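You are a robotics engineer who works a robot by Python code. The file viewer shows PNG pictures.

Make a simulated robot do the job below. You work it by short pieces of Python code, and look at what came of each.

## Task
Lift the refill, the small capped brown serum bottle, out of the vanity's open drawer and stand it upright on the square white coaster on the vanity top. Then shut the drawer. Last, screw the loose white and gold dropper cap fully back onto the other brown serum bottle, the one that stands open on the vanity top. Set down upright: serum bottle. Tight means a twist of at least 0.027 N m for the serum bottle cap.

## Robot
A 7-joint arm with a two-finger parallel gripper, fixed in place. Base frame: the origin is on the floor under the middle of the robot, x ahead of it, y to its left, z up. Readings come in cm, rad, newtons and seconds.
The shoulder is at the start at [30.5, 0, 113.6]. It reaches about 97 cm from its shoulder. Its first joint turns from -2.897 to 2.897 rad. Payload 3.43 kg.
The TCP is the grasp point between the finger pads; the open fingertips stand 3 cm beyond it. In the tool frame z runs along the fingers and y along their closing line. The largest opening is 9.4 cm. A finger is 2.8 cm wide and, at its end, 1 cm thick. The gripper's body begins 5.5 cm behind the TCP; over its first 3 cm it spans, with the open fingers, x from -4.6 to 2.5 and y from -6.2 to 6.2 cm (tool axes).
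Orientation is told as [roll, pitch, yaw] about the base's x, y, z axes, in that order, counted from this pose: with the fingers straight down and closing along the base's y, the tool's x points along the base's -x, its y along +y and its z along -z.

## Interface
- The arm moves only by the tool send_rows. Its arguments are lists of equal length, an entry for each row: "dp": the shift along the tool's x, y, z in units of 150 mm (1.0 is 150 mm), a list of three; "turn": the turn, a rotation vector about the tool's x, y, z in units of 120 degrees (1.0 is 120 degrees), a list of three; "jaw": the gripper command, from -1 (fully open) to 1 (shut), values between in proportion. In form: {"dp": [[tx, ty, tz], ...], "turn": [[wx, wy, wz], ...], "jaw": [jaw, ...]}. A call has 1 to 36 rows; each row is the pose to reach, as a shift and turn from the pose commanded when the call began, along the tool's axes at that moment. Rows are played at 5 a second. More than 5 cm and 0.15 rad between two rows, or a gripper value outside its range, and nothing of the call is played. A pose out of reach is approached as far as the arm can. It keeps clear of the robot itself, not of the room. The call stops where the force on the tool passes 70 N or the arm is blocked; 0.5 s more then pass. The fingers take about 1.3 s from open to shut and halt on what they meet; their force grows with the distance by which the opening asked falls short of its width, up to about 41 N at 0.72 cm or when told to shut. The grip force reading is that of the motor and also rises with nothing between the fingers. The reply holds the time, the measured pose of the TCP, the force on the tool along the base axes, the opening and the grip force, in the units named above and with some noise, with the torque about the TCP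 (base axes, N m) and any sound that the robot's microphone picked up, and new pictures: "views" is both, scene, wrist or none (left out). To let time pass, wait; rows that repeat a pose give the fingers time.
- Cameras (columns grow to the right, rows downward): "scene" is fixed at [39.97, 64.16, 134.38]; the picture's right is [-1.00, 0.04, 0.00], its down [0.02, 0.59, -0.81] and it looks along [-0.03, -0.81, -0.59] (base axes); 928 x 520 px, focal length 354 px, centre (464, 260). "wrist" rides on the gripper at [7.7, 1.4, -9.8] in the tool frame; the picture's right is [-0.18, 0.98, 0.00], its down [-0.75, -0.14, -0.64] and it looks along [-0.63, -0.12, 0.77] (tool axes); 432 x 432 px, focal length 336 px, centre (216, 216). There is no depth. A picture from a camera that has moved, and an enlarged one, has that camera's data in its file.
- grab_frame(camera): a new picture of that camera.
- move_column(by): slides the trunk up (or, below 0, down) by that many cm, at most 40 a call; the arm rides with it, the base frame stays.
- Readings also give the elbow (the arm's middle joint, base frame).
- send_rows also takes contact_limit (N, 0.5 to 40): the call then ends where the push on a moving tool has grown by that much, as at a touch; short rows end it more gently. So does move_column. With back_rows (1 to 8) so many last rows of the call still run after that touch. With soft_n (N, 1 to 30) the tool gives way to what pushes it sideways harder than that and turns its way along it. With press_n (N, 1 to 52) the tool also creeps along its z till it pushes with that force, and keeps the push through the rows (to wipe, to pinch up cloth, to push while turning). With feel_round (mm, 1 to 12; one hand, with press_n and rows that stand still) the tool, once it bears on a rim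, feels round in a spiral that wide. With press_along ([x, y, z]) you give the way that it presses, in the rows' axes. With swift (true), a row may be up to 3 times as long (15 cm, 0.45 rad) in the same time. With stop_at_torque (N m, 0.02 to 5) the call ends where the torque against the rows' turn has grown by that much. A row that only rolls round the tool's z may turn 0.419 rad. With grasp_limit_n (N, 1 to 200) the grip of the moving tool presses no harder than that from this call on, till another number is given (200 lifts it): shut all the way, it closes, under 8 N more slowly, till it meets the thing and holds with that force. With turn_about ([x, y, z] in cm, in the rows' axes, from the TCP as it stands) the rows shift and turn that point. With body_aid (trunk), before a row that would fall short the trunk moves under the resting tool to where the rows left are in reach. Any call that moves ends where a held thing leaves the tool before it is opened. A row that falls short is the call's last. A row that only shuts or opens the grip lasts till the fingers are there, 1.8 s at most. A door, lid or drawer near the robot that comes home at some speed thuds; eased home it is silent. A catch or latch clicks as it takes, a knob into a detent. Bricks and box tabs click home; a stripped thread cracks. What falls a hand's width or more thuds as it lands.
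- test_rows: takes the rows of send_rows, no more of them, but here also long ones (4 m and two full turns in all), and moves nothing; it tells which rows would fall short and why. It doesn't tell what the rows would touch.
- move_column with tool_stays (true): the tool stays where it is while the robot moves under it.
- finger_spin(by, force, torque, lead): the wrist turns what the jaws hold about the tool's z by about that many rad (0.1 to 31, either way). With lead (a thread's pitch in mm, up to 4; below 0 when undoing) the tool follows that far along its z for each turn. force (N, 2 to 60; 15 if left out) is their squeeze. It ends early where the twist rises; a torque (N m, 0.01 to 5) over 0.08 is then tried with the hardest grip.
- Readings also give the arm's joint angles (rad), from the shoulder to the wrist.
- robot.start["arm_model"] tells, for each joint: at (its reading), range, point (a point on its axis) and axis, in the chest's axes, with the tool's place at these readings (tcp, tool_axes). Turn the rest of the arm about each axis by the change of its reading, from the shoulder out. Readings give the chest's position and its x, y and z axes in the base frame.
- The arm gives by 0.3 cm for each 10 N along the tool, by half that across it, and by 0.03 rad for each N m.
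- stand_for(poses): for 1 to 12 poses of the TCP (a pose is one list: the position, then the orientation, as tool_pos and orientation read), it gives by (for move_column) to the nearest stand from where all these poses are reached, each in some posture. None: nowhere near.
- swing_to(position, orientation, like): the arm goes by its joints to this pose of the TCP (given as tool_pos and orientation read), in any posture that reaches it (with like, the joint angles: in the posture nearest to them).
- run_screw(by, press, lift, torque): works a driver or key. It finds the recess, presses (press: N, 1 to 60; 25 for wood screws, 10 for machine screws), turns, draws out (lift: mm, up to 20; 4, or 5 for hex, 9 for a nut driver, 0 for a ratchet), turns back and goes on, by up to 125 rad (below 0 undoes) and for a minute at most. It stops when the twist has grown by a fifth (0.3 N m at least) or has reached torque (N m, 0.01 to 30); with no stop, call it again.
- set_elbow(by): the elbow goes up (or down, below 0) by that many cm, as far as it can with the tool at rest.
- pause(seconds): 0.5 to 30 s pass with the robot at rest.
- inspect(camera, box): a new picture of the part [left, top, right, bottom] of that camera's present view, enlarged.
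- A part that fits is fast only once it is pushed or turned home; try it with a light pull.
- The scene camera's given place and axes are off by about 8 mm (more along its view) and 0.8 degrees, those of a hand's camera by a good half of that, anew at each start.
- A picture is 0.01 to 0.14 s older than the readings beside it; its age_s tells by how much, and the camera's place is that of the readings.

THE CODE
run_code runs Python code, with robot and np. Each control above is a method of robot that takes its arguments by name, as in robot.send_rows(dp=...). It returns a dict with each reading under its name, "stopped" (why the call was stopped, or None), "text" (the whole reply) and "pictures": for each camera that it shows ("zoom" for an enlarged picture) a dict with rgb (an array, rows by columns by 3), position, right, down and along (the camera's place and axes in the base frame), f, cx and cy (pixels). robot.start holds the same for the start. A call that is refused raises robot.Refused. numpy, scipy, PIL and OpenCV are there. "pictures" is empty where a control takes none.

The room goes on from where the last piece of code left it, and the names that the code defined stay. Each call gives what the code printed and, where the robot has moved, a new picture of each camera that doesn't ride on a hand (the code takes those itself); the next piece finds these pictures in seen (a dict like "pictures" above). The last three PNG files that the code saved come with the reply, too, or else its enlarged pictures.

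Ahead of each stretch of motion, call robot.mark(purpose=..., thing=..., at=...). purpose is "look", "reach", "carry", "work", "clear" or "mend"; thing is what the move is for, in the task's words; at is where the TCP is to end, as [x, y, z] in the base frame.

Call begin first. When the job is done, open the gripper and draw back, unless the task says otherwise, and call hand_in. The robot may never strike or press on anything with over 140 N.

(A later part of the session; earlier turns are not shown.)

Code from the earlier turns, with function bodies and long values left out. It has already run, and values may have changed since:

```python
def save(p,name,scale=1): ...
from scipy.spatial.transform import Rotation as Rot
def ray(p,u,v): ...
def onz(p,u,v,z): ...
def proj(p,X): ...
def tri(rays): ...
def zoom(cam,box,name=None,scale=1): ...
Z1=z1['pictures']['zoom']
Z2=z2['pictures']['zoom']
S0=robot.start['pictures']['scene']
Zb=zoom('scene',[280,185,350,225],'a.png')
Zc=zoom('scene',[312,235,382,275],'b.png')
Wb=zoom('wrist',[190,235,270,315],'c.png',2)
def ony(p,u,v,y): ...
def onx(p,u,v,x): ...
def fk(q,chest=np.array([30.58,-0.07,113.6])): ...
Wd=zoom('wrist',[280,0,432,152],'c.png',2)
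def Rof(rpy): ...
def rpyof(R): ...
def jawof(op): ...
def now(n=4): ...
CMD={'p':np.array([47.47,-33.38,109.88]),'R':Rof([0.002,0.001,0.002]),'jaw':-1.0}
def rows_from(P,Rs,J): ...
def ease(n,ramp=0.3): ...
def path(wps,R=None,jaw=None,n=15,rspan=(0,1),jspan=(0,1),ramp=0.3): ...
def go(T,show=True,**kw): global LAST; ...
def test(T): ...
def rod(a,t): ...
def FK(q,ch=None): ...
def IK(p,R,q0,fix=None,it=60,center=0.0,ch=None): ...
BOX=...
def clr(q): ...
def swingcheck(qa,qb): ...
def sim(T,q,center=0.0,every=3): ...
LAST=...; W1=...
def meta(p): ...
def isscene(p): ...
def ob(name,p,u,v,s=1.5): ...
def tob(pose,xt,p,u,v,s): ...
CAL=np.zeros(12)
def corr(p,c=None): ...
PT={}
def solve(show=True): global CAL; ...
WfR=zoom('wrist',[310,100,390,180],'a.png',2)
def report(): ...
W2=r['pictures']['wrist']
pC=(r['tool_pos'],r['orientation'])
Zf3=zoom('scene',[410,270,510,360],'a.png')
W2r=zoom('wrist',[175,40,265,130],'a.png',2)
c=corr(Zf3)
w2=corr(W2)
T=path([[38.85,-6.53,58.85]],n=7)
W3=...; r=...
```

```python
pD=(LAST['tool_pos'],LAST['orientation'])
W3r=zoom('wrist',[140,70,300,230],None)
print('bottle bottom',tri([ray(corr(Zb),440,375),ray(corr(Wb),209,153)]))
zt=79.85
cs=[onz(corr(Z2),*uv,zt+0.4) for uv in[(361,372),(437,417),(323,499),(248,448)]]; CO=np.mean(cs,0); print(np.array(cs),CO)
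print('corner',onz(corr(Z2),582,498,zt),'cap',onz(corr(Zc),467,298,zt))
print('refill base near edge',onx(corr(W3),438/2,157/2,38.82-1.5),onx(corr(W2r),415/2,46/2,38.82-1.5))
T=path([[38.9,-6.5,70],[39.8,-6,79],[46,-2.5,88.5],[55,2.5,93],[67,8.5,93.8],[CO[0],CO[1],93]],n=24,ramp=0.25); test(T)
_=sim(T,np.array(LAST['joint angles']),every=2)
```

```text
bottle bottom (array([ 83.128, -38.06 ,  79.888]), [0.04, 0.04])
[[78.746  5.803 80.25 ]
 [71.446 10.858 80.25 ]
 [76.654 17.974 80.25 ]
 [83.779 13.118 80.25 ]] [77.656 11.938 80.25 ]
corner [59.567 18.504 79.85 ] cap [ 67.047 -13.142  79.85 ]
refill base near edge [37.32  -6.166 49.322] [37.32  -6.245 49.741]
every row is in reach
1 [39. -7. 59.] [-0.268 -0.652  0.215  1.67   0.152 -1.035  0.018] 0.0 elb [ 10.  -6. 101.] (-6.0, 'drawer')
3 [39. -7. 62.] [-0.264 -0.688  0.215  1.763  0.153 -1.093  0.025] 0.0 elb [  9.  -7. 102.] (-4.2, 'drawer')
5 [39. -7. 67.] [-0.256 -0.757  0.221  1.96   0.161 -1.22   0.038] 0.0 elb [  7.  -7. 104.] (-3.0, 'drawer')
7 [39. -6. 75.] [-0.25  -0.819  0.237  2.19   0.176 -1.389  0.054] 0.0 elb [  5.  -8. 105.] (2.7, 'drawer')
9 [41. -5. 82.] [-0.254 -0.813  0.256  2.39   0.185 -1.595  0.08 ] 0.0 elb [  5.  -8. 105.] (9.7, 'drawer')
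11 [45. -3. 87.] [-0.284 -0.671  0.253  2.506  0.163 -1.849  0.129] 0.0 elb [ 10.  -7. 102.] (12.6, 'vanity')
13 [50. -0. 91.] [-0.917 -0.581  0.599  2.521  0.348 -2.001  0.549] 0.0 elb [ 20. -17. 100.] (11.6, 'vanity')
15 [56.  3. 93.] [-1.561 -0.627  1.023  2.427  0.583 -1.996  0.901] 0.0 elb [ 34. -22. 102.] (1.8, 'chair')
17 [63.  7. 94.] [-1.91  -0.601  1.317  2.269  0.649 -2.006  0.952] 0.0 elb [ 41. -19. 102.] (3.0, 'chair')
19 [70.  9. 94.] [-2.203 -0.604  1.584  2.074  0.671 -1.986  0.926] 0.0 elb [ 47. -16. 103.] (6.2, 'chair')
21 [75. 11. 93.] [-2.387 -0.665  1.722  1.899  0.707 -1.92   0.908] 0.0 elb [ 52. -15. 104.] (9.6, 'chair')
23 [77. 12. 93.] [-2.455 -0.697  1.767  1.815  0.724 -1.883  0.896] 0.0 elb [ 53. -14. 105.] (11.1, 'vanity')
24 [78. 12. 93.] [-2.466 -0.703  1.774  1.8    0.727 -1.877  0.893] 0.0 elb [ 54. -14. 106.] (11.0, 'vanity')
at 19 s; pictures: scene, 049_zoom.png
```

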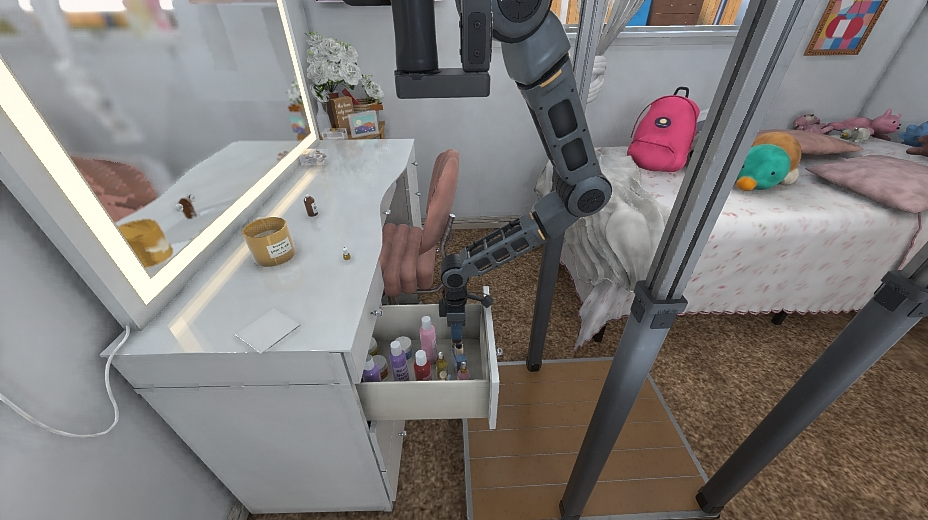

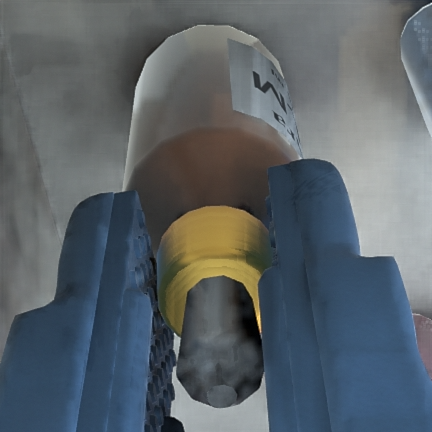

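```python
CH=np.array(LAST['chest position']); q0=np.array(LAST['joint angles'])
def withpitch(T,pf):
    return (T[0],[Rot.from_rotvec([0,pf(p),0]).as_matrix()@R for p,R in zip(T[0],T[1])],T[2])
TA=path([[38.9,-6.5,70],[39.3,-5,78],[43,4,86],[54,10.5,92],[66,11.5,92.5],[CO[0],CO[1],92]],n=26,ramp=0.25); test(TA)
_=sim(TA,q0,every=2)
TB=withpitch(TA,lambda p:np.interp(p[0],[41,52,66,77],[0,-0.15,-0.15,0])); test(TB)
_=sim(TB,q0,every=2)
```

```text
every row is in reach
1 [39. -7. 59.] [-0.268 -0.654  0.215  1.674  0.152 -1.037  0.018] 0.0 elb [ 10.  -6. 101.] (-6.0, 'drawer')
3 [39. -7. 61.] [-0.264 -0.685  0.215  1.754  0.153 -1.087  0.024] 0.0 elb [  9.  -7. 102.] (-4.6, 'drawer')
5 [39. -7. 66.] [-0.257 -0.747  0.219  1.928  0.16  -1.199  0.036] 0.0 elb [  7.  -7. 103.] (-3.0, 'drawer')
7 [39. -6. 73.] [-0.249 -0.813  0.228  2.148  0.169 -1.353  0.054] 0.0 elb [  5.  -7. 105.] (1.1, 'drawer')
9 [40. -4. 80.] [-0.24  -0.835  0.192  2.348  0.142 -1.524  0.103] 0.0 elb [  4.  -7. 106.] (7.6, 'drawer')
11 [41.  1. 84.] [-0.24  -0.764  0.052  2.459  0.037 -1.697  0.208] 0.0 elb [  6.  -6. 104.] (11.9, 'drawer')
13 [45.  6. 88.] [-0.25  -0.607 -0.075  2.508 -0.045 -1.903  0.297] 0.0 elb [ 11.  -5. 100.] (12.9, 'vanity')
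15 [50.  9. 91.] [ 0.574 -0.56  -0.683  2.481 -0.377 -2.001 -0.134] 0.0 elb [ 16.  12. 100.] (3.9, 'post2')
17 [57. 11. 92.] [ 1.067 -0.572 -1.078  2.363 -0.553 -2.005 -0.317] 0.0 elb [ 24.  19. 101.] (9.8, 'post2')
19 [63. 11. 92.] [ 1.408 -0.55  -1.374  2.202 -0.6   -2.007 -0.347] 0.0 elb [ 31.  21. 101.] (10.5, 'vanity')
21 [70. 12. 92.] [ 1.711 -0.562 -1.634  2.019 -0.619 -1.981 -0.341] 0.0 elb [ 37.  21. 102.] (10.4, 'vanity')
23 [75. 12. 92.] [ 1.896 -0.622 -1.76   1.87  -0.656 -1.923 -0.353] 0.0 elb [ 42.  22. 103.] (10.2, 'vanity')
25 [77. 12. 92.] [ 1.967 -0.652 -1.801  1.801 -0.673 -1.894 -0.355] 0.0 elb [ 44.  22. 104.] (10.0, 'vanity')
26 [78. 12. 92.] [ 1.98  -0.658 -1.808  1.787 -0.676 -1.888 -0.356] 0.0 elb [ 44.  22. 104.] (10.0, 'vanity')
every row is in reach
1 [39. -7. 59.] [-0.268 -0.654  0.215  1.674  0.152 -1.037  0.018] 0.0 elb [ 10.  -6. 101.] (-6.0, 'drawer')
3 [39. -7. 61.] [-0.264 -0.685  0.215  1.754  0.153 -1.087  0.024] 0.0 elb [  9.  -7. 102.] (-4.6, 'drawer')
5 [39. -7. 66.] [-0.257 -0.747  0.219  1.928  0.16  -1.199  0.036] 0.0 elb [  7.  -7. 103.] (-3.0, 'drawer')
7 [39. -6. 73.] [-0.249 -0.813  0.228  2.148  0.169 -1.353  0.054] 0.0 elb [  5.  -7. 105.] (1.1, 'drawer')
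9 [40. -4. 80.] [-0.24  -0.835  0.192  2.348  0.142 -1.524  0.103] 0.0 elb [  4.  -7. 106.] (7.6, 'drawer')
11 [41.  1. 84.] [-0.24  -0.768  0.051  2.46   0.035 -1.688  0.208] 0.0 elb [  6.  -6. 104.] (11.9, 'drawer')
13 [45.  6. 88.] [-0.252 -0.64  -0.084  2.521 -0.068 -1.835  0.299] 0.0 elb [ 10.  -5. 101.] (12.9, 'vanity')
15 [50.  9. 91.] [-0.262 -0.458 -0.161  2.519 -0.127 -1.951  0.349] 0.0 elb [17. -3. 98.] (11.4, 'vanity')
17 [57. 11. 92.] [ 0.151 -0.296 -0.484  2.422 -0.199 -2.007  0.207] 0.0 elb [22.  3. 96.] (10.3, 'vanity')
19 [63. 11. 92.] [ 0.956 -0.247 -1.164  2.272 -0.28  -2.007  0.04 ] 0.0 elb [29.  9. 96.] (10.5, 'vanity')
21 [70. 12. 92.] [ 1.663 -0.357 -1.738  2.07  -0.396 -2.004 -0.121] 0.0 elb [36. 14. 98.] (10.4, 'vanity')
23 [75. 12. 92.] [ 1.941 -0.489 -1.912  1.886 -0.504 -1.984 -0.218] 0.0 elb [ 41.  17. 101.] (10.2, 'vanity')
25 [77. 12. 92.] [ 2.029 -0.542 -1.958  1.801 -0.544 -1.967 -0.243] 0.0 elb [ 44.  18. 102.] (10.0, 'vanity')
26 [78. 12. 92.] [ 2.042 -0.55  -1.964  1.787 -0.549 -1.96  -0.245] 0.0 elb [ 44.  18. 102.] (10.0, 'vanity')
at 19 s; pictures: scene
```

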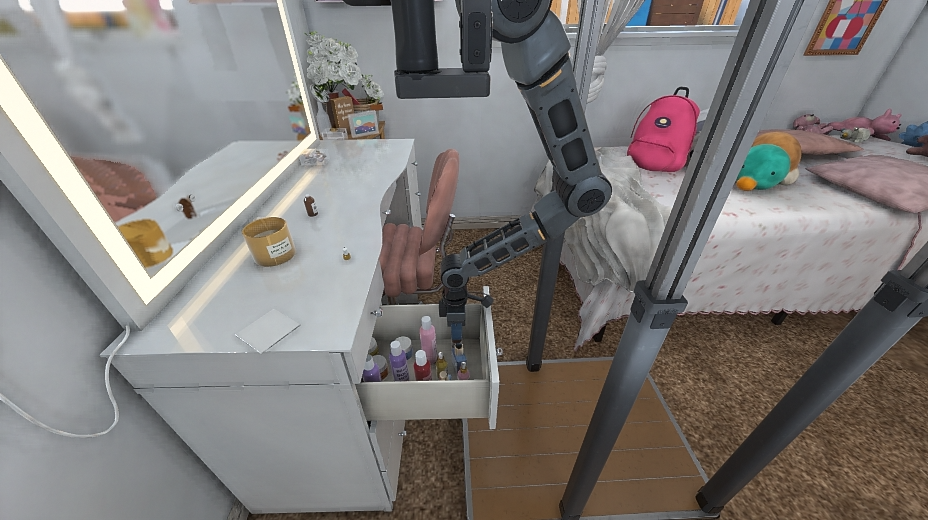

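```python
robot.mark(purpose='carry',thing='refill serum bottle',at=[float(CO[0]),float(CO[1]),89.6])
r=go(TB,views='wrist'); W4=r['pictures']['wrist']; save(W4,'w.png',2); pE=(r['tool_pos'],r['orientation'])
Zf5=zoom('scene',[200,250,320,365],'a.png')
print([proj(corr(W4),c)*2 for c in cs])
```

```text
time: 25.9
tool_pos: [77.75, 11.93, 92.09]
orientation: [-0.002, 0.001, 0.001]
ft_force: [0.6, -0.2, -1.4]
torque: [0.01, -0.01, 0.02]
opening: 1.82
grip_force: 18.2
joint angles: [1.953, -0.738, -1.717, 1.794, -0.761, -1.833, -0.428]
elbow: [44.18, 24.1, 106.57]
joints allow a turn about the tool's z of: [0.873, -2.793]
trunk travel left (down, up): [-47.1, 1.9]
chest position: [30.67, 0.04, 135.37]
chest axes: [[1.0, 0.0, -0.0015], [0.0, 1.0, -0.0007], [0.0015, 0.0007, 1.0]]
stopped: None cmd [77.656 11.938 92.   ] [0. 0. 0.]
[array([259.896, 246.948]), array([349.603, -55.003]), array([635.094, 106.779]), array([498.516, 340.12 ])]
at 26 s; pictures: scene, w.png, a.png
```

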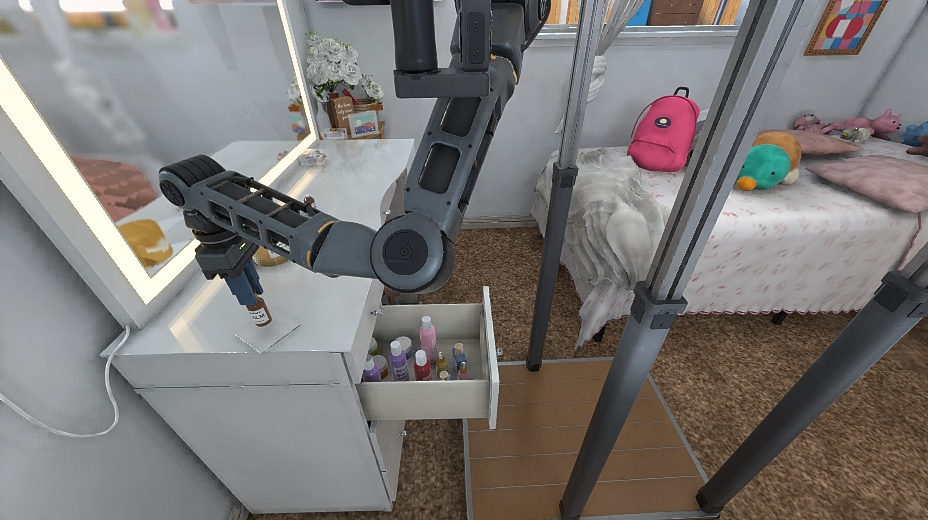

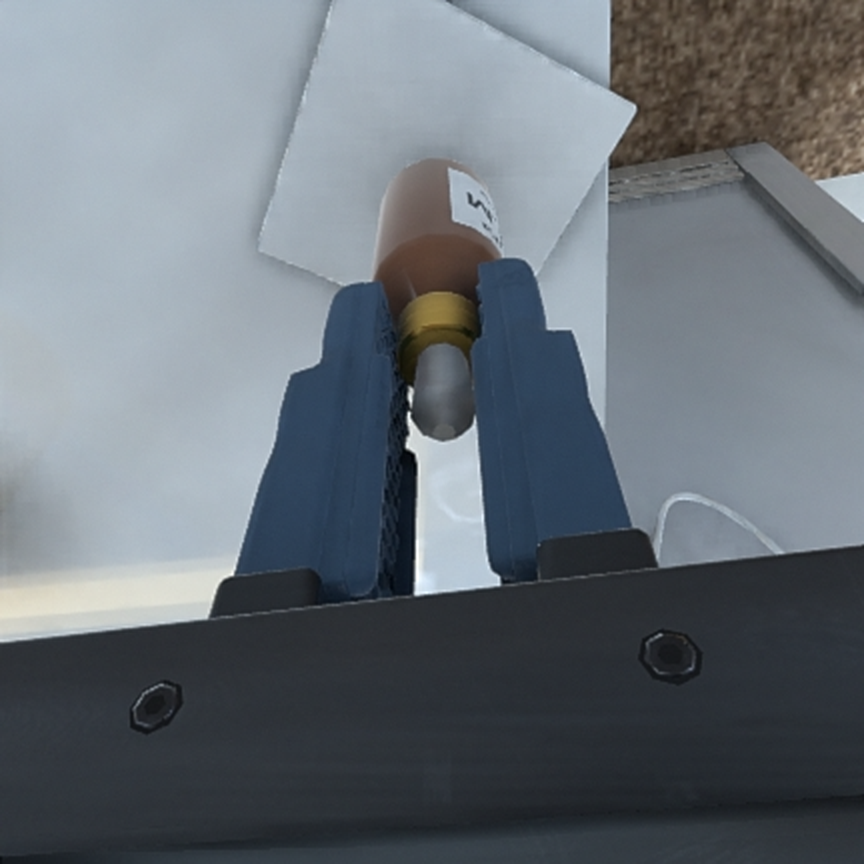

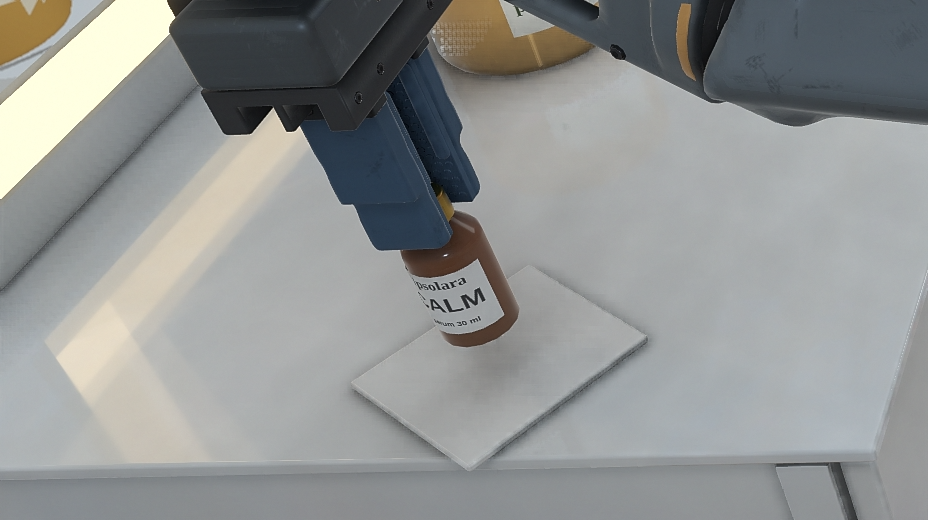

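```python
ob('co1',W4,258.5/2,250/2,.7);ob('co1',Zf5,529,265,1.5);ob('co3',W4,637/2,107/2,.7);ob('co3',Zf5,470,466,1.5)
tob(pE,[0,1.82/2+1,3],Zf5,410,250,3)
zs=[91.6,91.1,90.6,90.2,89.9,89.7,89.55,89.4,89.25,89.1,88.95]
T=([np.array([CO[0],CO[1],z]) for z in zs],[CMD['R']]*len(zs),[1.0]*len(zs))
r=go(T,contact_limit=3,views='wrist'); save(r['pictures']['wrist'],'w.png',2)
Zf6=zoom('scene',[220,280,320,360],'a.png')
```

```text
time: 28.2
tool_pos: [77.59, 11.92, 89.65]
orientation: [-0.002, 0.001, -0.001]
ft_force: [-0.1, -0.1, 0.2]
torque: [0.0, -0.04, 0.01]
opening: 1.82
grip_force: 18.1
joint angles: [1.936, -0.764, -1.639, 1.758, -0.78, -1.751, -0.447]
elbow: [44.41, 24.73, 107.1]
joints allow a turn about the tool's z of: [0.698, -2.967]
trunk travel left (down, up): [-47.0, 2.0]
chest position: [30.67, 0.04, 135.32]
chest axes: [[1.0, 0.0, -0.0014], [0.0, 1.0, -0.0007], [0.0014, 0.0007, 1.0]]
stopped in row 9: the force on the tool changed by as much as was asked; the commanded pose now lies on the row's line, as far along as the tool got
stopped: stopped in row 9: the force on the tool changed by as much as was asked; the commanded pose now lies on the row's line, as far along as the tool got cmd [77.59 11.92 89.65] [-0.002  0.001 -0.001]
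at 28 s; pictures: scene, w.png, a.png
```

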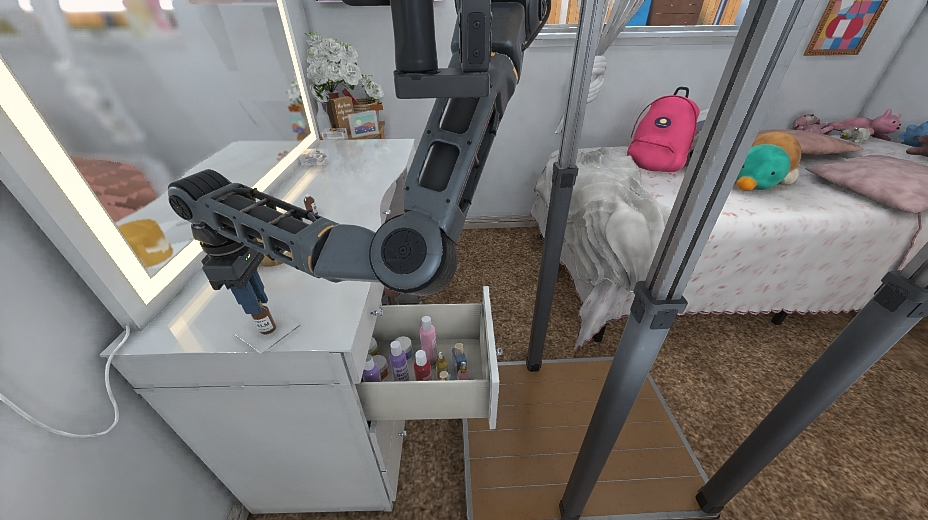

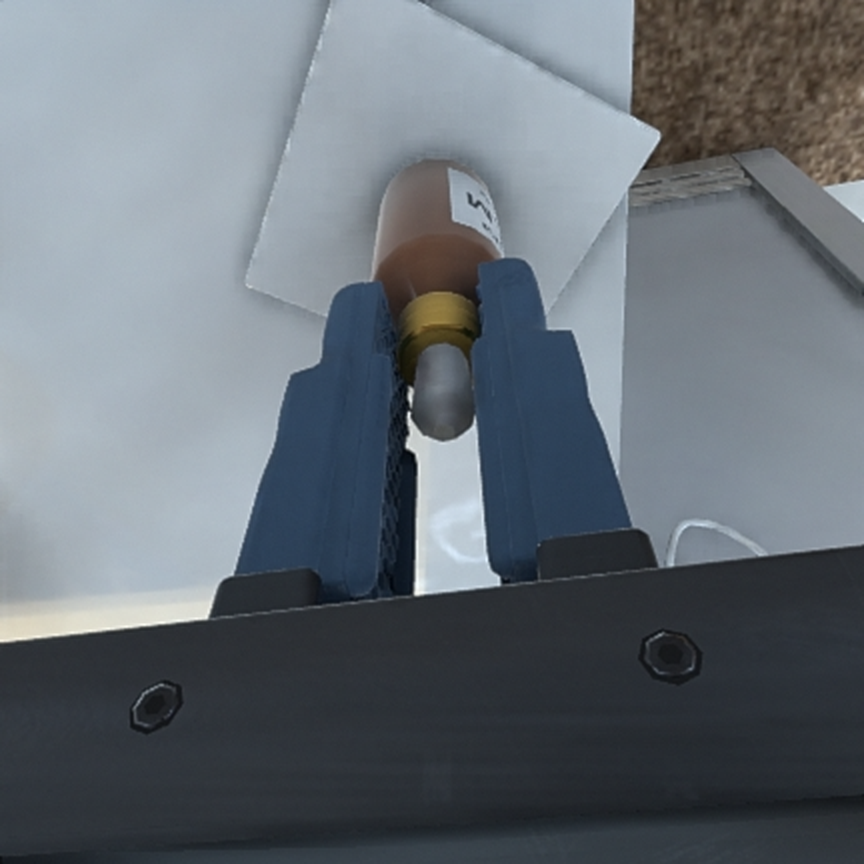

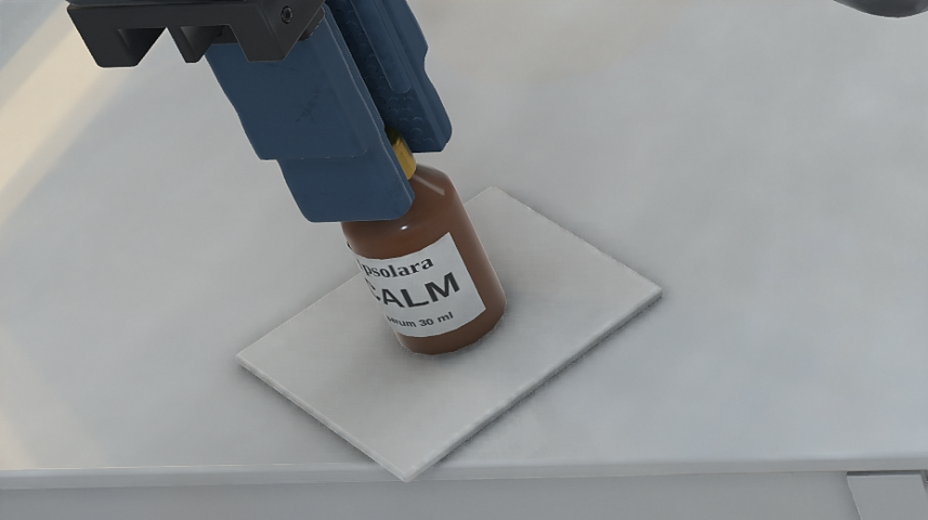

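```python
solve(False); print(CAL[:3],CAL[6:9],PT['co1'],PT['co3'],PT['uknob'],PT['neckbase'])
z1c=corr(Z1)
print('front outer top edge',onz(z1c,654,23,66.5),onz(z1c,688,333,66.5))
print('upper drawer front bottom corners',ony(z1c,236,336,17.6),tri([ray(corr(Wd),220,211.5),ray(corr(W1),162,261.5)]))
print('knob',ony(z1c,699,233,2.0))
CMD.update(p=np.array([CO[0],CO[1],89.62]),R=Rof([0,0,0]))
q0=np.array(LAST['joint angles'])
Rp=Rof([0,-1.0,0]); tip0=np.array([26.3,2.0,62.0]); pre=tip0-Rp[:,2]*3; print(pre)
def cat(*Ts): return tuple(sum((list(T[i]) for T in Ts),[]) for i in range(3))
def after(T,*a,**k):
    sv=dict(CMD); CMD.update(p=np.array(T[0][-1]),R=T[1][-1],jaw=T[2][-1]); U=path(*a,**k); CMD.update(sv); return U
To=([CMD['p']]*1,[CMD['R']]*1,[jawof(4.5)])
Tm=after(To,[[72,11.9,90.5],[55,9,88.5],[36,4,81],[24,2,73],pre],R=Rp,jaw=jawof(0.0),n=24,rspan=(0.25,0.95),jspan=(0.25,0.7),ramp=0.25)
Tp=after(Tm,[pre+[32.5,-0.8,0]],n=10)
Tall=cat(To,Tm,Tp); test(Tall); qs=sim(Tall,q0,every=2)
```

```text
[ 0.522 -0.298 -0.237] [-0.067 -0.127  0.728] [78.812  5.734 80.3  ] [76.664 18.018 80.285] [57.614  1.295 73.32 ] [ 83.24  -38.063  85.967]
front outer top edge [ 28.955 -14.671  66.5  ] [30.009 17.544 66.5  ]
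upper drawer front bottom corners [60.07 17.6  68.63] (array([ 59.227, -14.84 ,  68.033]), [0.05, 0.05])
knob [26.64   2.    57.636]
[23.776  2.    63.621]
every row is in reach
1 [78. 12. 90.] [ 1.94  -0.764 -1.638  1.747 -0.777 -1.745 -0.444] 0.0 elb [ 44.  25. 107.] (7.6, 'vanity')
3 [76. 12. 90.] [ 1.899 -0.753 -1.615  1.793 -0.77  -1.764 -0.45 ] 0.0 elb [ 43.  25. 106.] (7.9, 'vanity')
5 [72. 12. 90.] [ 1.766 -0.722 -1.533  1.926 -0.748 -1.812 -0.462] 0.0 elb [ 39.  25. 105.] (8.5, 'vanity')
7 [66. 11. 90.] [ 1.521 -0.685 -1.337  2.109 -0.694 -1.847 -0.47 ] 0.0 elb [ 33.  25. 104.] (8.1, 'vanity')
9 [58. 10. 89.] [ 1.23  -0.724 -1.032  2.293 -0.601 -1.77  -0.499] 0.0 elb [ 25.  25. 104.] (7.1, 'vanity')
11 [51.  8. 88.] [ 0.956 -0.885 -0.663  2.447 -0.393 -1.494 -0.548] 0.0 elb [ 16.  25. 108.] (1.6, 'post2')
13 [45.  6. 85.] [ 0.749 -1.055 -0.326  2.474 -0.084 -1.148 -0.603] 0.0 elb [  7.  24. 112.] (-6.0, 'post2')
15 [38.  4. 82.] [ 0.533 -1.188 -0.084  2.375  0.245 -0.754 -0.662] 0.0 elb [ -0.  19. 117.] (-5.7, 'post2')
17 [32.  3. 79.] [ 0.252 -1.284 -0.006  2.183  0.543 -0.292 -0.726] 0.0 elb [ -6.   9. 120.] (4.4, 'post2')
19 [25.  2. 75.] [-0.103 -1.284 -0.109  1.909  0.719  0.259 -0.687] 0.0 elb [ -7.  -3. 120.] (3.9, 'drawer')
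21 [24.  2. 69.] [-0.254 -1.101 -0.2    1.557  0.686  0.632 -0.533] 0.0 elb [ -3.  -8. 114.] (1.2, 'drawer')
23 [24.  2. 65.] [-0.276 -0.982 -0.225  1.352  0.664  0.76  -0.458] 0.0 elb [  0.  -8. 110.] (1.2, 'drawer')
25 [24.  2. 64.] [-0.277 -0.947 -0.231  1.292  0.661  0.783 -0.439] 0.0 elb [  1.  -7. 109.] (1.2, 'drawer')
27 [27.  2. 64.] [-0.276 -0.93  -0.2    1.347  0.677  0.706 -0.469] 0.0 elb [  1.  -7. 108.] (-2.0, 'drawer')
29 [36.  2. 64.] [-0.252 -0.859 -0.121  1.452  0.716  0.512 -0.545] 0.0 elb [  3.  -6. 106.] (-6.0, 'drawer')
31 [44.  1. 64.] [-0.193 -0.748 -0.054  1.501  0.746  0.32  -0.624] 0.0 elb [  6.  -4. 103.] (-6.0, 'drawer')
33 [53.  1. 64.] [-0.101 -0.61  -0.019  1.495  0.757  0.152 -0.697] 0.0 elb [ 11.  -2. 100.] (-6.0, 'drawer')
35 [56.  1. 64.] [-0.055 -0.551 -0.019  1.479  0.754  0.095 -0.722] 0.0 elb [13. -1. 99.] (-6.0, 'drawer')
at 28 s; pictures: scene
```

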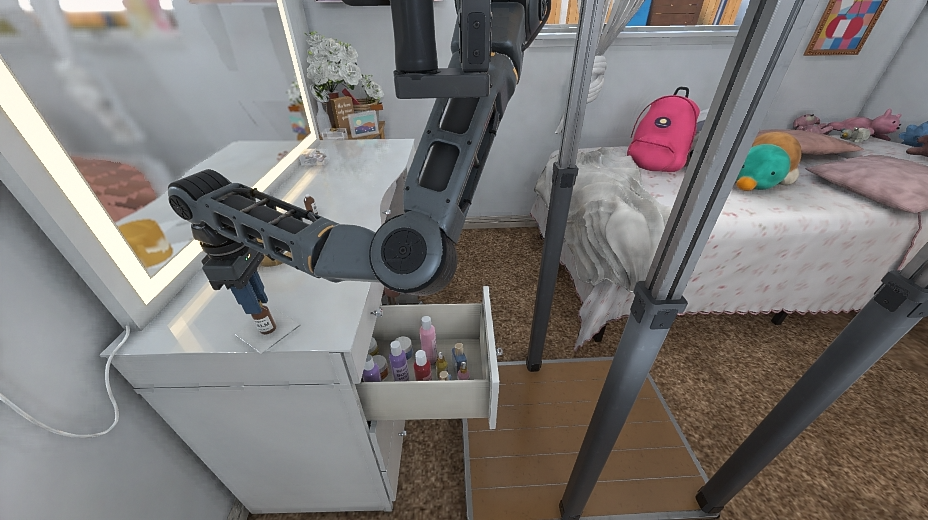

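```python
s0=corr(S0); print('posts',onz(s0,534,368,2),onz(s0,570,512,2))
BOX['post2']=([1,18.5,0],[7,24.5,150]); BOX['post']=([1,-36.5,0],[7,-30.5,150])
def clr2(q,keys=('post','post2','chair')):
    t,T,P,A=FK(q); S=[(P[1]+(P[3]-P[1])*a,6) for a in(.5,.75,1)]+[(P[3]+(P[5]-P[3])*a,5) for a in(.33,.66,1)]
    return min((round(float(np.linalg.norm(np.maximum(0,np.maximum(np.array(BOX[k][0])-c,c-np.array(BOX[k][1]))))-rr),1),k) for k in keys for c,rr in S)
qD=np.array([-0.272,-0.649,0.218,1.662,0.155,-1.03,0.012])
for c in (0,0.05,0.1,0.2): print(c,sim(TB,qD,center=c,every=0)[-1])
V={'low':([[72,11.9,90.3],[56,10,87],[44,7,77],[28,3,73.5],[23.3,2,70],pre],(0.55,0.98)),
 'low+y':([[72,11.9,90.3],[56,13,87],[44,13,77],[28,8,73.5],[23.3,4,70],pre],(0.55,0.98)),
 'low-y':([[72,11.9,90.3],[56,6,87],[44,0,77],[28,-1,73.5],[23.3,1,70],pre],(0.55,0.98)),
 'lowearly':([[72,11.9,90.3],[56,10,87],[44,7,77],[28,3,73.5],[23.3,2,70],pre],(0.3,0.9)),
 }
for k,(wp,rs_) in V.items():
    Tm=after(To,wp,R=Rp,jaw=1.0,n=24,rspan=rs_,jspan=(0.25,0.7),ramp=0.25)
    for c in (0,0.1):
        qs=sim(Tm,q0,center=c,every=0); print(k,c,min(clr2(q) for q in qs),qs[-1],[tuple(FK(q)[2][3][:2].round(0).tolist()) for q in qs[6::3]])
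```

```text
posts [  4.532 -33.057   2.   ] [ 4.453 22.151  2.   ]
0 [ 2.042 -0.55  -1.964  1.787 -0.549 -1.96  -0.245]
0.05 [ 2.013 -0.591 -1.9    1.787 -0.599 -1.934 -0.289]
0.1 [ 1.991 -0.631 -1.843  1.787 -0.646 -1.907 -0.33 ]
0.2 [ 1.962 -0.711 -1.746  1.787 -0.732 -1.849 -0.403]
low 0 (-6.0, 'post2') [-0.318 -0.939 -0.256  1.292  0.735  0.807 -0.48 ] [(30.0, 25.0), (20.0, 25.0), (15.0, 25.0), (1.0, 19.0), (-6.0, -3.0), (1.0, -9.0)]
low 0.1 (-6.0, 'post2') [-0.361 -0.929 -0.283  1.292  0.811  0.835 -0.519] [(31.0, 28.0), (22.0, 28.0), (16.0, 27.0), (3.0, 21.0), (-6.0, -4.0), (1.0, -10.0)]
low+y 0 (-6.0, 'post2') [-0.075 -0.975 -0.102  1.292  0.246  0.7   -0.189] [(29.0, 25.0), (18.0, 25.0), (12.0, 24.0), (-1.0, 17.0), (-6.0, 3.0), (-1.0, -2.0)]
low+y 0.1 (-6.0, 'post2') [-0.113 -0.971 -0.127  1.292  0.329  0.71  -0.241] [(30.0, 28.0), (20.0, 28.0), (13.0, 27.0), (-1.0, 18.0), (-6.0, 2.0), (-1.0, -3.0)]
low-y 0 (-6.0, 'post2') [ 0.562 -0.921  0.304  1.293  2.119 -0.932 -2.587] [(30.0, 24.0), (23.0, 24.0), (19.0, 24.0), (8.0, 24.0), (-3.0, 14.0), (4.0, 15.0)]
low-y 0.1 (-6.0, 'post2') [ 0.673 -0.89   0.369  1.293  1.962 -1.024 -2.53 ] [(31.0, 27.0), (25.0, 27.0), (21.0, 26.0), (10.0, 25.0), (-1.0, 16.0), (5.0, 17.0)]
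lowearly 0 (-6.0, 'post2') [-0.241 -0.954 -0.208  1.292  0.591  0.763 -0.4  ] [(30.0, 25.0), (17.0, 25.0), (7.0, 21.0), (-4.0, 9.0), (-4.0, -6.0), (-0.0, -7.0)]
lowearly 0.1 (-6.0, 'post2') [-0.282 -0.946 -0.234  1.292  0.668  0.785 -0.444] [(31.0, 28.0), (19.0, 28.0), (8.0, 23.0), (-4.0, 10.0), (-4.0, -8.0), (0.0, -8.0)]
at 28 s; pictures: none, as the robot has not moved
```

```python
Rv=Rof([0,0,0])
test(([np.array(p,float) for p in ([56,10,87],[40,15,75],[25,22,75],[15,22,75],[10,22,75],[4.4,22,75])],[Rv]*6,[1]*6))
test(([np.array(p,float) for p in ([56,10,87],[40,15,75],[25,5,75],[15,0,75],[10,0,75],[4.4,0,75])],[Rv]*6,[1]*6))
for k,(wp,rs_) in V.items():
    Tm=after(To,wp,R=Rp,jaw=1.0,n=24,rspan=rs_,jspan=(0.25,0.7),ramp=0.25); Tp=after(Tm,[pre+[32.5,-0.8,0]],n=10); print(k,end=' '); test(cat(To,Tm,Tp))
```

```text
would fall short: row 4, 5, 6 (row 4: the arm would meet the robot's body; short by 9.1 cm and 0.0 rad; no clear posture reaches the last pose from here; with body_aid the robot looks for a place from which the rows are in reach)
would fall short: row 5 (row 5: the arm would meet the robot's body; short by 2.4 cm and 0.0 rad; another posture of the arm reaches the last pose; with body_aid the robot looks for a place from which the rows are in reach)
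low would fall short: row 19 (row 19: the arm would meet the robot's body; short by 1.3 cm and 0.035 rad; another posture of the arm reaches the last pose; with body_aid the robot looks for a place from which the rows are in reach)
low+y would fall short: row 19 (row 19: the arm would meet the robot's body; short by 3.9 cm and 0.122 rad; another posture of the arm reaches the last pose; with body_aid the robot looks for a place from which the rows are in reach)
low-y every row is in reach
lowearly would fall short: row 20 (row 20: the arm would meet the robot's body; short by 2.3 cm and 0.052 rad; another posture of the arm reaches the last pose; with body_aid the robot looks for a place from which the rows are in reach)
at 28 s; pictures: scene
```

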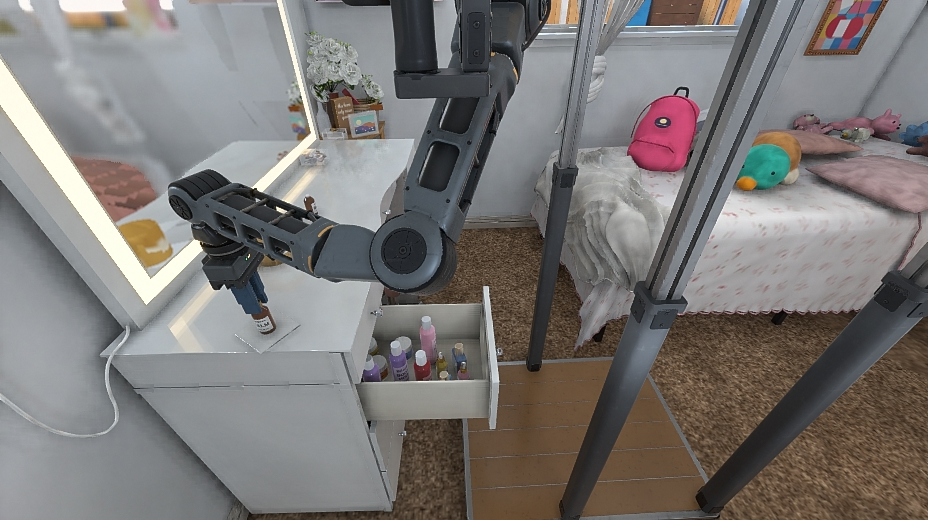

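```python
Ta=after(To,[[72,11.9,90.3],[58,9,87.5],[48,4,81]],R=Rof([0,-0.15,0]),jaw=jawof(2),n=12,rspan=(0.3,1),jspan=(0.4,1),ramp=0.3); test(cat(To,Ta))
qa=sim(Ta,q0,center=0.2,every=3)[-1]
best=[]
q=qa.copy()
for q1 in np.arange(qa[0],-0.6,-0.2):
    q[0]=q1; q,e=IK(Ta[0][-1],Ta[1][-1],q,fix=0); print(q,FK(q)[2][3].round(1),clr2(q)); best.append((FK(q)[2][3][2],q.copy()))
qb=min(best,key=lambda x:x[0])[1]
Tb=after(Ta,[[32,2.5,75.5],[24,2,71],pre],R=Rp,jaw=1.0,n=14); qs=sim(Tb,qb,center=0.2,every=3)
Tp=after(Tb,[pre+[32.5,-0.8,0]],n=25); qs=sim(Tp,qs[-1],center=0.2,every=6)
Tc=after(Tp,[[50,0,70],[50,-5,84],[58,-10,88.5],[67,-13,88]],R=Rof([0,0,2.2]),n=26,rspan=(0.15,1)); qs=sim(Tc,qs[-1],center=0.2,every=3)
Td=after(Tc,[[67,-13,83]],n=6); qs=sim(Td,qs[-1],center=0.2,every=6)
Te=after(Td,[[68,-16,88],[74,-30,92],[83.2,-38,91]],n=16); qs=sim(Te,qs[-1],center=0.2,every=3)
```

```text
every row is in reach
1 [77. 12. 90.] [ 1.92  -0.786 -1.601  1.768 -0.799 -1.732 -0.469] 0.0 elb [ 44.  26. 107.] (7.7, 'vanity')
4 [69. 12. 90.] [ 1.66  -0.805 -1.366  2.025 -0.799 -1.745 -0.555] 0.0 elb [ 37.  28. 107.] (8.1, 'vanity')
7 [58.  9. 87.] [ 1.321 -0.851 -0.955  2.282 -0.625 -1.62  -0.647] 0.0 elb [ 26.  29. 107.] (5.5, 'vanity')
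10 [49.  5. 82.] [ 1.113 -0.906 -0.545  2.342 -0.33  -1.419 -0.741] 0.0 elb [ 19.  28. 108.] (6.1, 'vanity')
12 [48.  4. 81.] [ 1.066 -0.902 -0.463  2.33  -0.258 -1.378 -0.749] 0.0 elb [ 18.  27. 108.] (5.0, 'post2')
[ 1.066 -0.902 -0.463  2.33  -0.258 -1.378 -0.749] [ 17.8  26.6 107.8] (5.0, 'post2')
[ 0.866 -0.829 -0.43   2.33  -0.233 -1.424 -0.565] [ 14.1  21.9 105.7] (1.1, 'post2')
[ 0.666 -0.768 -0.379  2.33  -0.202 -1.461 -0.397] [ 11.5  16.8 104. ] (-1.2, 'post2')
[ 0.466 -0.719 -0.313  2.33  -0.169 -1.49  -0.24 ] [  9.9  11.8 102.8] (1.3, 'post2')
[ 0.266 -0.682 -0.237  2.33  -0.135 -1.512 -0.094] [  9.1   6.8 101.9] (5.9, 'post2')
[ 0.066 -0.658 -0.152  2.33  -0.1   -1.529  0.044] [  9.    2.  101.3] (10.6, 'post2')
[-0.134 -0.645 -0.062  2.33  -0.064 -1.54   0.178] [  9.6  -2.6 101. ] (15.2, 'post2')
[-0.334 -0.643  0.03   2.33  -0.027 -1.546  0.31 ] [ 10.7  -7.  100.9] (17.8, 'post')
[-0.534 -0.652  0.12   2.33   0.01  -1.547  0.443] [ 12.4 -11.3 101.2] (14.0, 'post')
1 [48.  4. 81.] [-0.333 -0.662  0.024  2.334 -0.035 -1.519  0.314] 0.0 elb [ 10.  -7. 101.] (7.6, 'vanity')
4 [41.  3. 79.] [-0.317 -0.918 -0.056  2.331 -0.169 -1.111  0.397] 0.0 elb [  2.  -9. 108.] (7.1, 'drawer')
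7 [32.  3. 76.] [-0.155 -1.18  -0.109  2.126 -0.485 -0.418  0.56 ] 0.0 elb [ -5.  -5. 117.] (3.5, 'drawer')
10 [24.  2. 71.] [ 0.223 -1.199  0.072  1.726 -0.684  0.367  0.529] 0.0 elb [ -5.   8. 117.] (1.3, 'drawer')
13 [24.  2. 64.] [ 0.325 -0.983  0.154  1.325 -0.633  0.746  0.372] 0.0 elb [  1.   9. 110.] (1.2, 'drawer')
14 [24.  2. 64.] [ 0.328 -0.965  0.159  1.292 -0.628  0.773  0.359] 0.0 elb [  1.   9. 109.] (1.2, 'drawer')
1 [24.  2. 64.] [ 0.328 -0.964  0.157  1.296 -0.628  0.768  0.361] 0.0 elb [  1.   9. 109.] (1.0, 'drawer')
7 [30.  2. 64.] [ 0.32  -0.925  0.099  1.394 -0.653  0.62   0.414] 0.0 elb [  2.   9. 108.] (-3.0, 'drawer')
13 [41.  2. 64.] [ 0.272 -0.809  0.009  1.489 -0.68   0.382  0.496] 0.0 elb [  5.   7. 105.] (-6.0, 'drawer')
19 [52.  1. 64.] [ 0.185 -0.643 -0.05   1.5   -0.676  0.169  0.565] 0.0 elb [ 10.   4. 101.] (-6.0, 'drawer')
25 [56.  1. 64.] [ 0.134 -0.555 -0.059  1.479 -0.656  0.088  0.583] 0.0 elb [13.  3. 99.] (-6.0, 'drawer')
1 [56.  1. 64.] [ 0.13  -0.561 -0.057  1.487 -0.654  0.087  0.582] 0.0 elb [13.  3. 99.] (-6.0, 'drawer')
4 [54.  1. 65.] [ 0.106 -0.618 -0.042  1.551 -0.645  0.079  0.584] 0.0 elb [ 10.   2. 100.] (-5.1, 'drawer')
7 [50.  0. 69.] [-0.082 -0.757  0.022  1.735 -0.638 -0.004  0.607] 0.0 elb [  6.  -2. 104.] (-3.0, 'drawer')
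10 [50. -2. 76.] [-0.782 -0.94   0.2    2.033 -0.489 -0.365  0.562] 0.0 elb [ 10. -22. 109.] (3.0, 'post')
13 [50. -4. 82.] [-1.269 -1.197  0.328  2.269 -0.229 -0.581  0.399] 0.0 elb [ 21. -35. 117.] (5.7, 'vanity')
16 [53. -8. 87.] [-1.644 -1.466  0.462  2.356  0.13  -0.616  0.176] 0.0 elb [ 35. -39. 128.] (5.5, 'chair')
19 [ 59. -11.  88.] [-1.712 -1.464  0.739  2.251  0.826 -0.786 -0.671] 0.0 elb [ 39. -39. 128.] (6.5, 'vanity')
22 [ 65. -12.  88.] [-1.857 -1.449  0.862  2.096  1.058 -0.969 -1.072] 0.0 elb [ 45. -37. 128.] (6.3, 'vanity')
25 [ 67. -13.  88.] [-1.858 -1.355  0.962  2.025  1.074 -1.144 -1.269] 0.0 elb [ 45. -36. 125.] (6.0, 'vanity')
26 [ 67. -13.  88.] [-1.844 -1.322  0.989  2.017  1.063 -1.188 -1.305] 0.0 elb [ 44. -36. 124.] (6.0, 'vanity')
1 [ 67. -13.  88.] [-1.824 -1.285  1.008  2.01   1.044 -1.222 -1.329] 0.0 elb [ 43. -36. 122.] (5.7, 'vanity')
6 [ 67. -13.  83.] [-1.763 -1.11   1.03   1.913  0.931 -1.282 -1.44 ] 0.0 elb [ 41. -34. 116.] (1.0, 'vanity')
1 [ 67. -13.  83.] [-1.751 -1.101  1.044  1.919  0.928 -1.302 -1.453] 0.0 elb [ 40. -34. 116.] (1.4, 'vanity')
4 [ 68. -16.  88.] [-1.708 -1.135  1.136  1.962  0.994 -1.379 -1.516] 0.0 elb [ 39. -35. 117.] (5.7, 'vanity')
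7 [ 71. -23.  91.] [-1.677 -1.188  1.255  1.845  1.111 -1.395 -1.717] 0.0 elb [ 38. -36. 119.] (9.0, 'vanity')
10 [ 75. -31.  92.] [-1.725 -1.207  1.36   1.601  1.194 -1.386 -1.941] 0.0 elb [ 40. -36. 120.] (10.0, 'vanity')
13 [ 81. -36.  92.] [-1.891 -1.208  1.455  1.243  1.257 -1.354 -2.152] 0.0 elb [ 46. -34. 121.] (9.5, 'vanity')
16 [ 83. -38.  91.] [-1.977 -1.207  1.489  1.076  1.282 -1.334 -2.239] 0.0 elb [ 49. -33. 121.] (9.0, 'vanity')
at 28 s; pictures: scene
```

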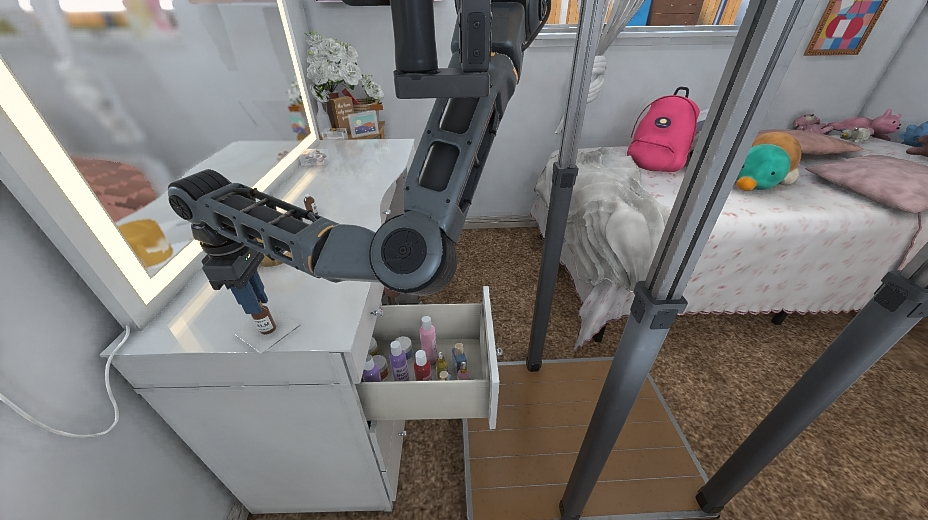

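```python
robot.mark(purpose='clear',thing='refill serum bottle',at=[54,7,84.5])
To=([CMD['p']]*3,[CMD['R']]*3,[jawof(4.5)]*3)
Ta=after(To,[[73,11.9,90.5],[62,9.5,88.5],[54,7,84.5]],n=11,ramp=0.35)
r=go(cat(To,Ta),views='wrist'); W5=r['pictures']['wrist']; save(W5,'w.png',2); pF=(r['tool_pos'],r['orientation'])
robot.mark(purpose='reach',thing='drawer',at=pre.tolist())
if not r['stopped']:
    r=robot.set_elbow(by=-12); LAST=r; print(r['text'],r['stopped'])
```

```text
time: 32.0
tool_pos: [54.13, 6.93, 84.63]
orientation: [-0.002, 0.001, 0.001]
ft_force: [0.4, -0.1, 0.0]
torque: [0.03, 0.02, 0.0]
opening: 4.52
grip_force: 0.1
joint angles: [1.278, -0.852, -0.819, 2.285, -0.583, -1.613, -0.691]
elbow: [25.05, 28.16, 107.19]
joints allow a turn about the tool's z of: [0.698, -3.142]
trunk travel left (down, up): [-47.0, 2.0]
chest position: [30.71, 0.15, 135.32]
chest axes: [[1.0, 0.0, -0.0011], [0.0, 1.0, -0.0007], [0.0011, 0.0007, 1.0]]
stopped: None cmd [54.   7.  84.5] [0. 0. 0.]
time: 34.9
tool_pos: [54.14, 6.89, 84.66]
orientation: [-0.002, 0.002, 0.001]
ft_force: [-0.5, -0.9, 0.3]
torque: [0.0, -0.01, -0.04]
opening: 4.52
grip_force: 0.1
joint angles: [-0.131, -0.36, -0.115, 2.283, -0.045, -1.927, 0.223]
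elbow: [20.31, -0.72, 96.52]
trunk travel left (down, up): [-47.0, 2.0]
chest position: [30.65, -0.07, 135.41]
chest axes: [[1.0, 0.0001, -0.0011], [-0.0001, 1.0, -0.0002], [0.0011, 0.0002, 1.0]] None
at 35 s; pictures: scene, w.png
```

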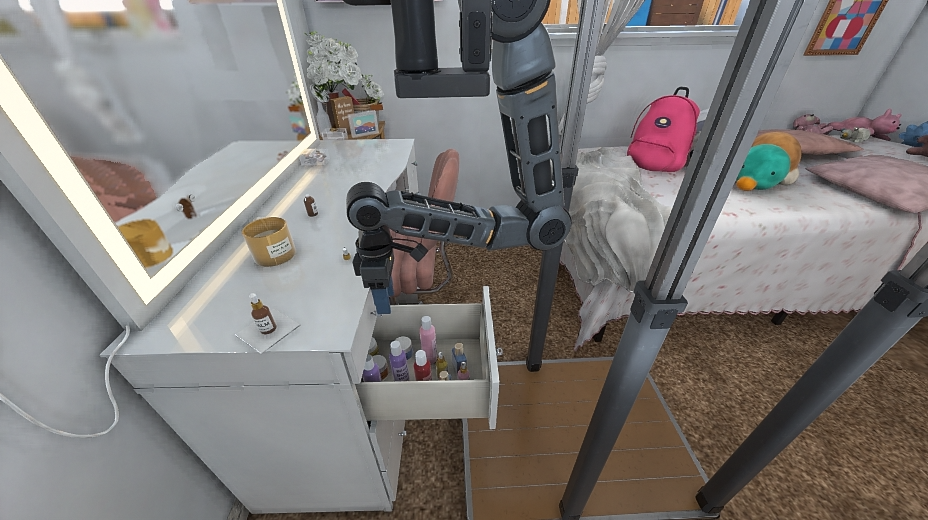

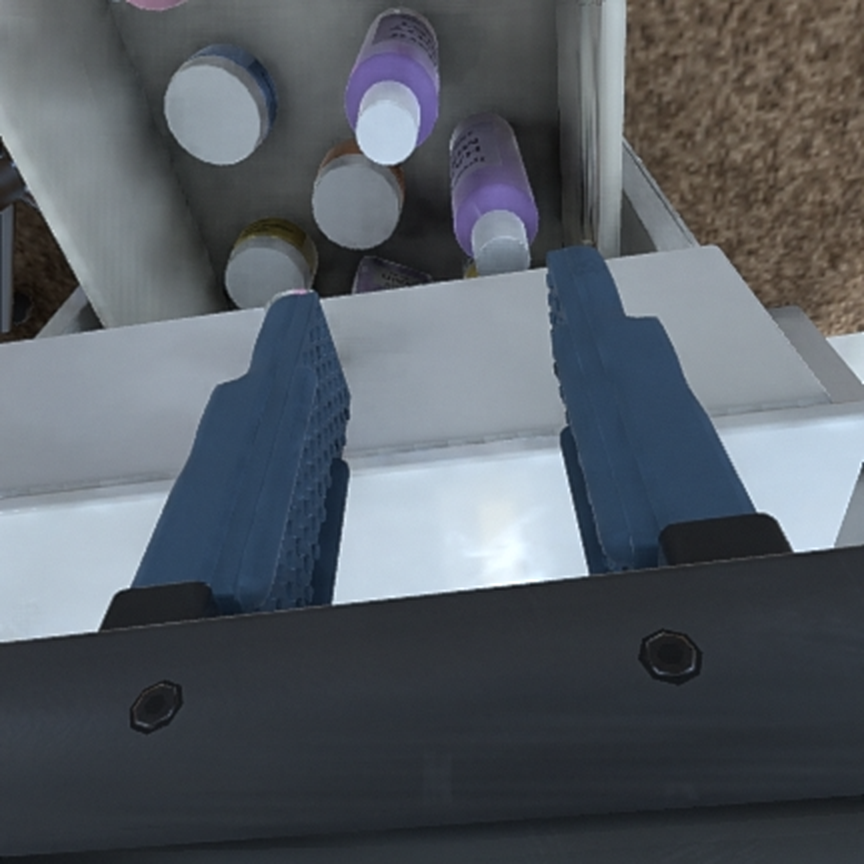

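```python
print('purple top',tri([ray(corr(Z1),352,208),ray(corr(W5),387/2,135/2)]),'corner',tri([ray(corr(Z1),236,336),ray(corr(W5),716/2,245/2)]))
print('red top',tri([ray(corr(Z1),434,240),ray(corr(WfR),765/2,280/2)]))
Tb=path([[43,4.2,80],[31,2.4,76.5],[24.2,2,71.5],pre],R=Rp,jaw=jawof(0.1),n=17,rspan=(0.15,0.97),jspan=(0,0.6)); test(Tb)
qs=sim(Tb,np.array(LAST['joint angles']),center=0.2,every=2)
Tp=after(Tb,[pre+[32.7,-0.9,0]],n=10); test(cat(Tb,Tp))
```

```text
purple top (array([54.104,  5.018, 66.134]), [0.0, 0.0]) corner (array([60.162, 17.307, 68.184]), [0.05, 0.05])
red top (array([47.625,  8.456, 66.133]), [0.09, 0.09])
every row is in reach
1 [54.  7. 84.] [-0.129 -0.373 -0.114  2.279 -0.043 -1.91   0.221] 0.0 elb [20. -1. 97.] (3.9, 'vanity')
3 [51.  6. 83.] [-0.128 -0.449 -0.105  2.298 -0.047 -1.852  0.209] 0.0 elb [17. -1. 98.] (5.0, 'vanity')
5 [46.  5. 81.] [-0.139 -0.661 -0.088  2.341 -0.071 -1.602  0.202] 0.0 elb [  9.  -3. 101.] (9.1, 'drawer')
7 [40.  4. 79.] [-0.156 -0.946 -0.092  2.337 -0.144 -1.123  0.245] 0.0 elb [  0.  -4. 109.] (7.0, 'drawer')
9 [33.  3. 77.] [-0.122 -1.169 -0.099  2.232 -0.271 -0.607  0.326] 0.0 elb [ -5.  -4. 116.] (5.4, 'drawer')
11 [27.  2. 75.] [ 0.023 -1.266 -0.046  2.002 -0.415 -0.07   0.379] 0.0 elb [ -7.   1. 120.] (2.7, 'drawer')
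13 [24.  2. 69.] [ 0.173 -1.165  0.047  1.653 -0.45   0.409  0.325] 0.0 elb [ -4.   6. 116.] (1.0, 'drawer')
15 [24.  2. 65.] [ 0.224 -1.014  0.09   1.358 -0.429  0.694  0.253] 0.0 elb [ -1.   7. 111.] (1.2, 'drawer')
17 [24.  2. 64.] [ 0.228 -0.976  0.095  1.292 -0.427  0.726  0.241] 0.0 elb [  0.   7. 110.] (1.2, 'drawer')
every row is in reach
at 35 s; pictures: scene
```

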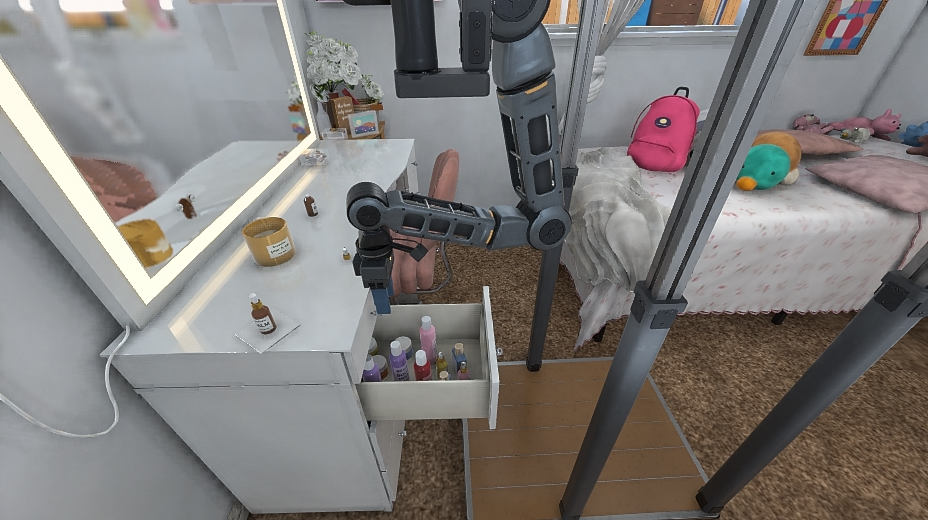

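```python
robot.mark(purpose='reach',thing='drawer',at=pre.tolist())
Tb=path([[43,4.2,80],[31,2.4,76.8],[23.9,2,71.8],pre],R=Rp,jaw=1.0,n=18,rspan=(0.15,0.97),jspan=(0,0.6))
r=go(Tb,views='wrist'); W6=r['pictures']['wrist']; save(W6,'w.png',2)
Zf7=zoom('scene',[420,280,600,440],'a.png')
```

```text
time: 39.4
tool_pos: [23.76, 1.86, 63.73]
orientation: [-0.003, -0.996, -0.001]
ft_force: [-0.2, -0.4, -0.2]
torque: [-0.02, 0.01, 0.02]
opening: 0.04
grip_force: 0.1
joint angles: [0.204, -0.981, 0.08, 1.297, -0.375, 0.714, 0.211]
elbow: [0.09, 5.94, 109.94]
joints allow a turn about the tool's z of: [3.665, -2.618]
trunk travel left (down, up): [-47.0, 2.0]
chest position: [30.59, 0.14, 135.53]
chest axes: [[1.0, 0.0, -0.0007], [0.0, 1.0, -0.0003], [0.0007, 0.0003, 1.0]]
stopped: None cmd [23.776  2.    63.621] [ 0. -1.  0.]
at 39 s; pictures: scene, w.png, a.png
```

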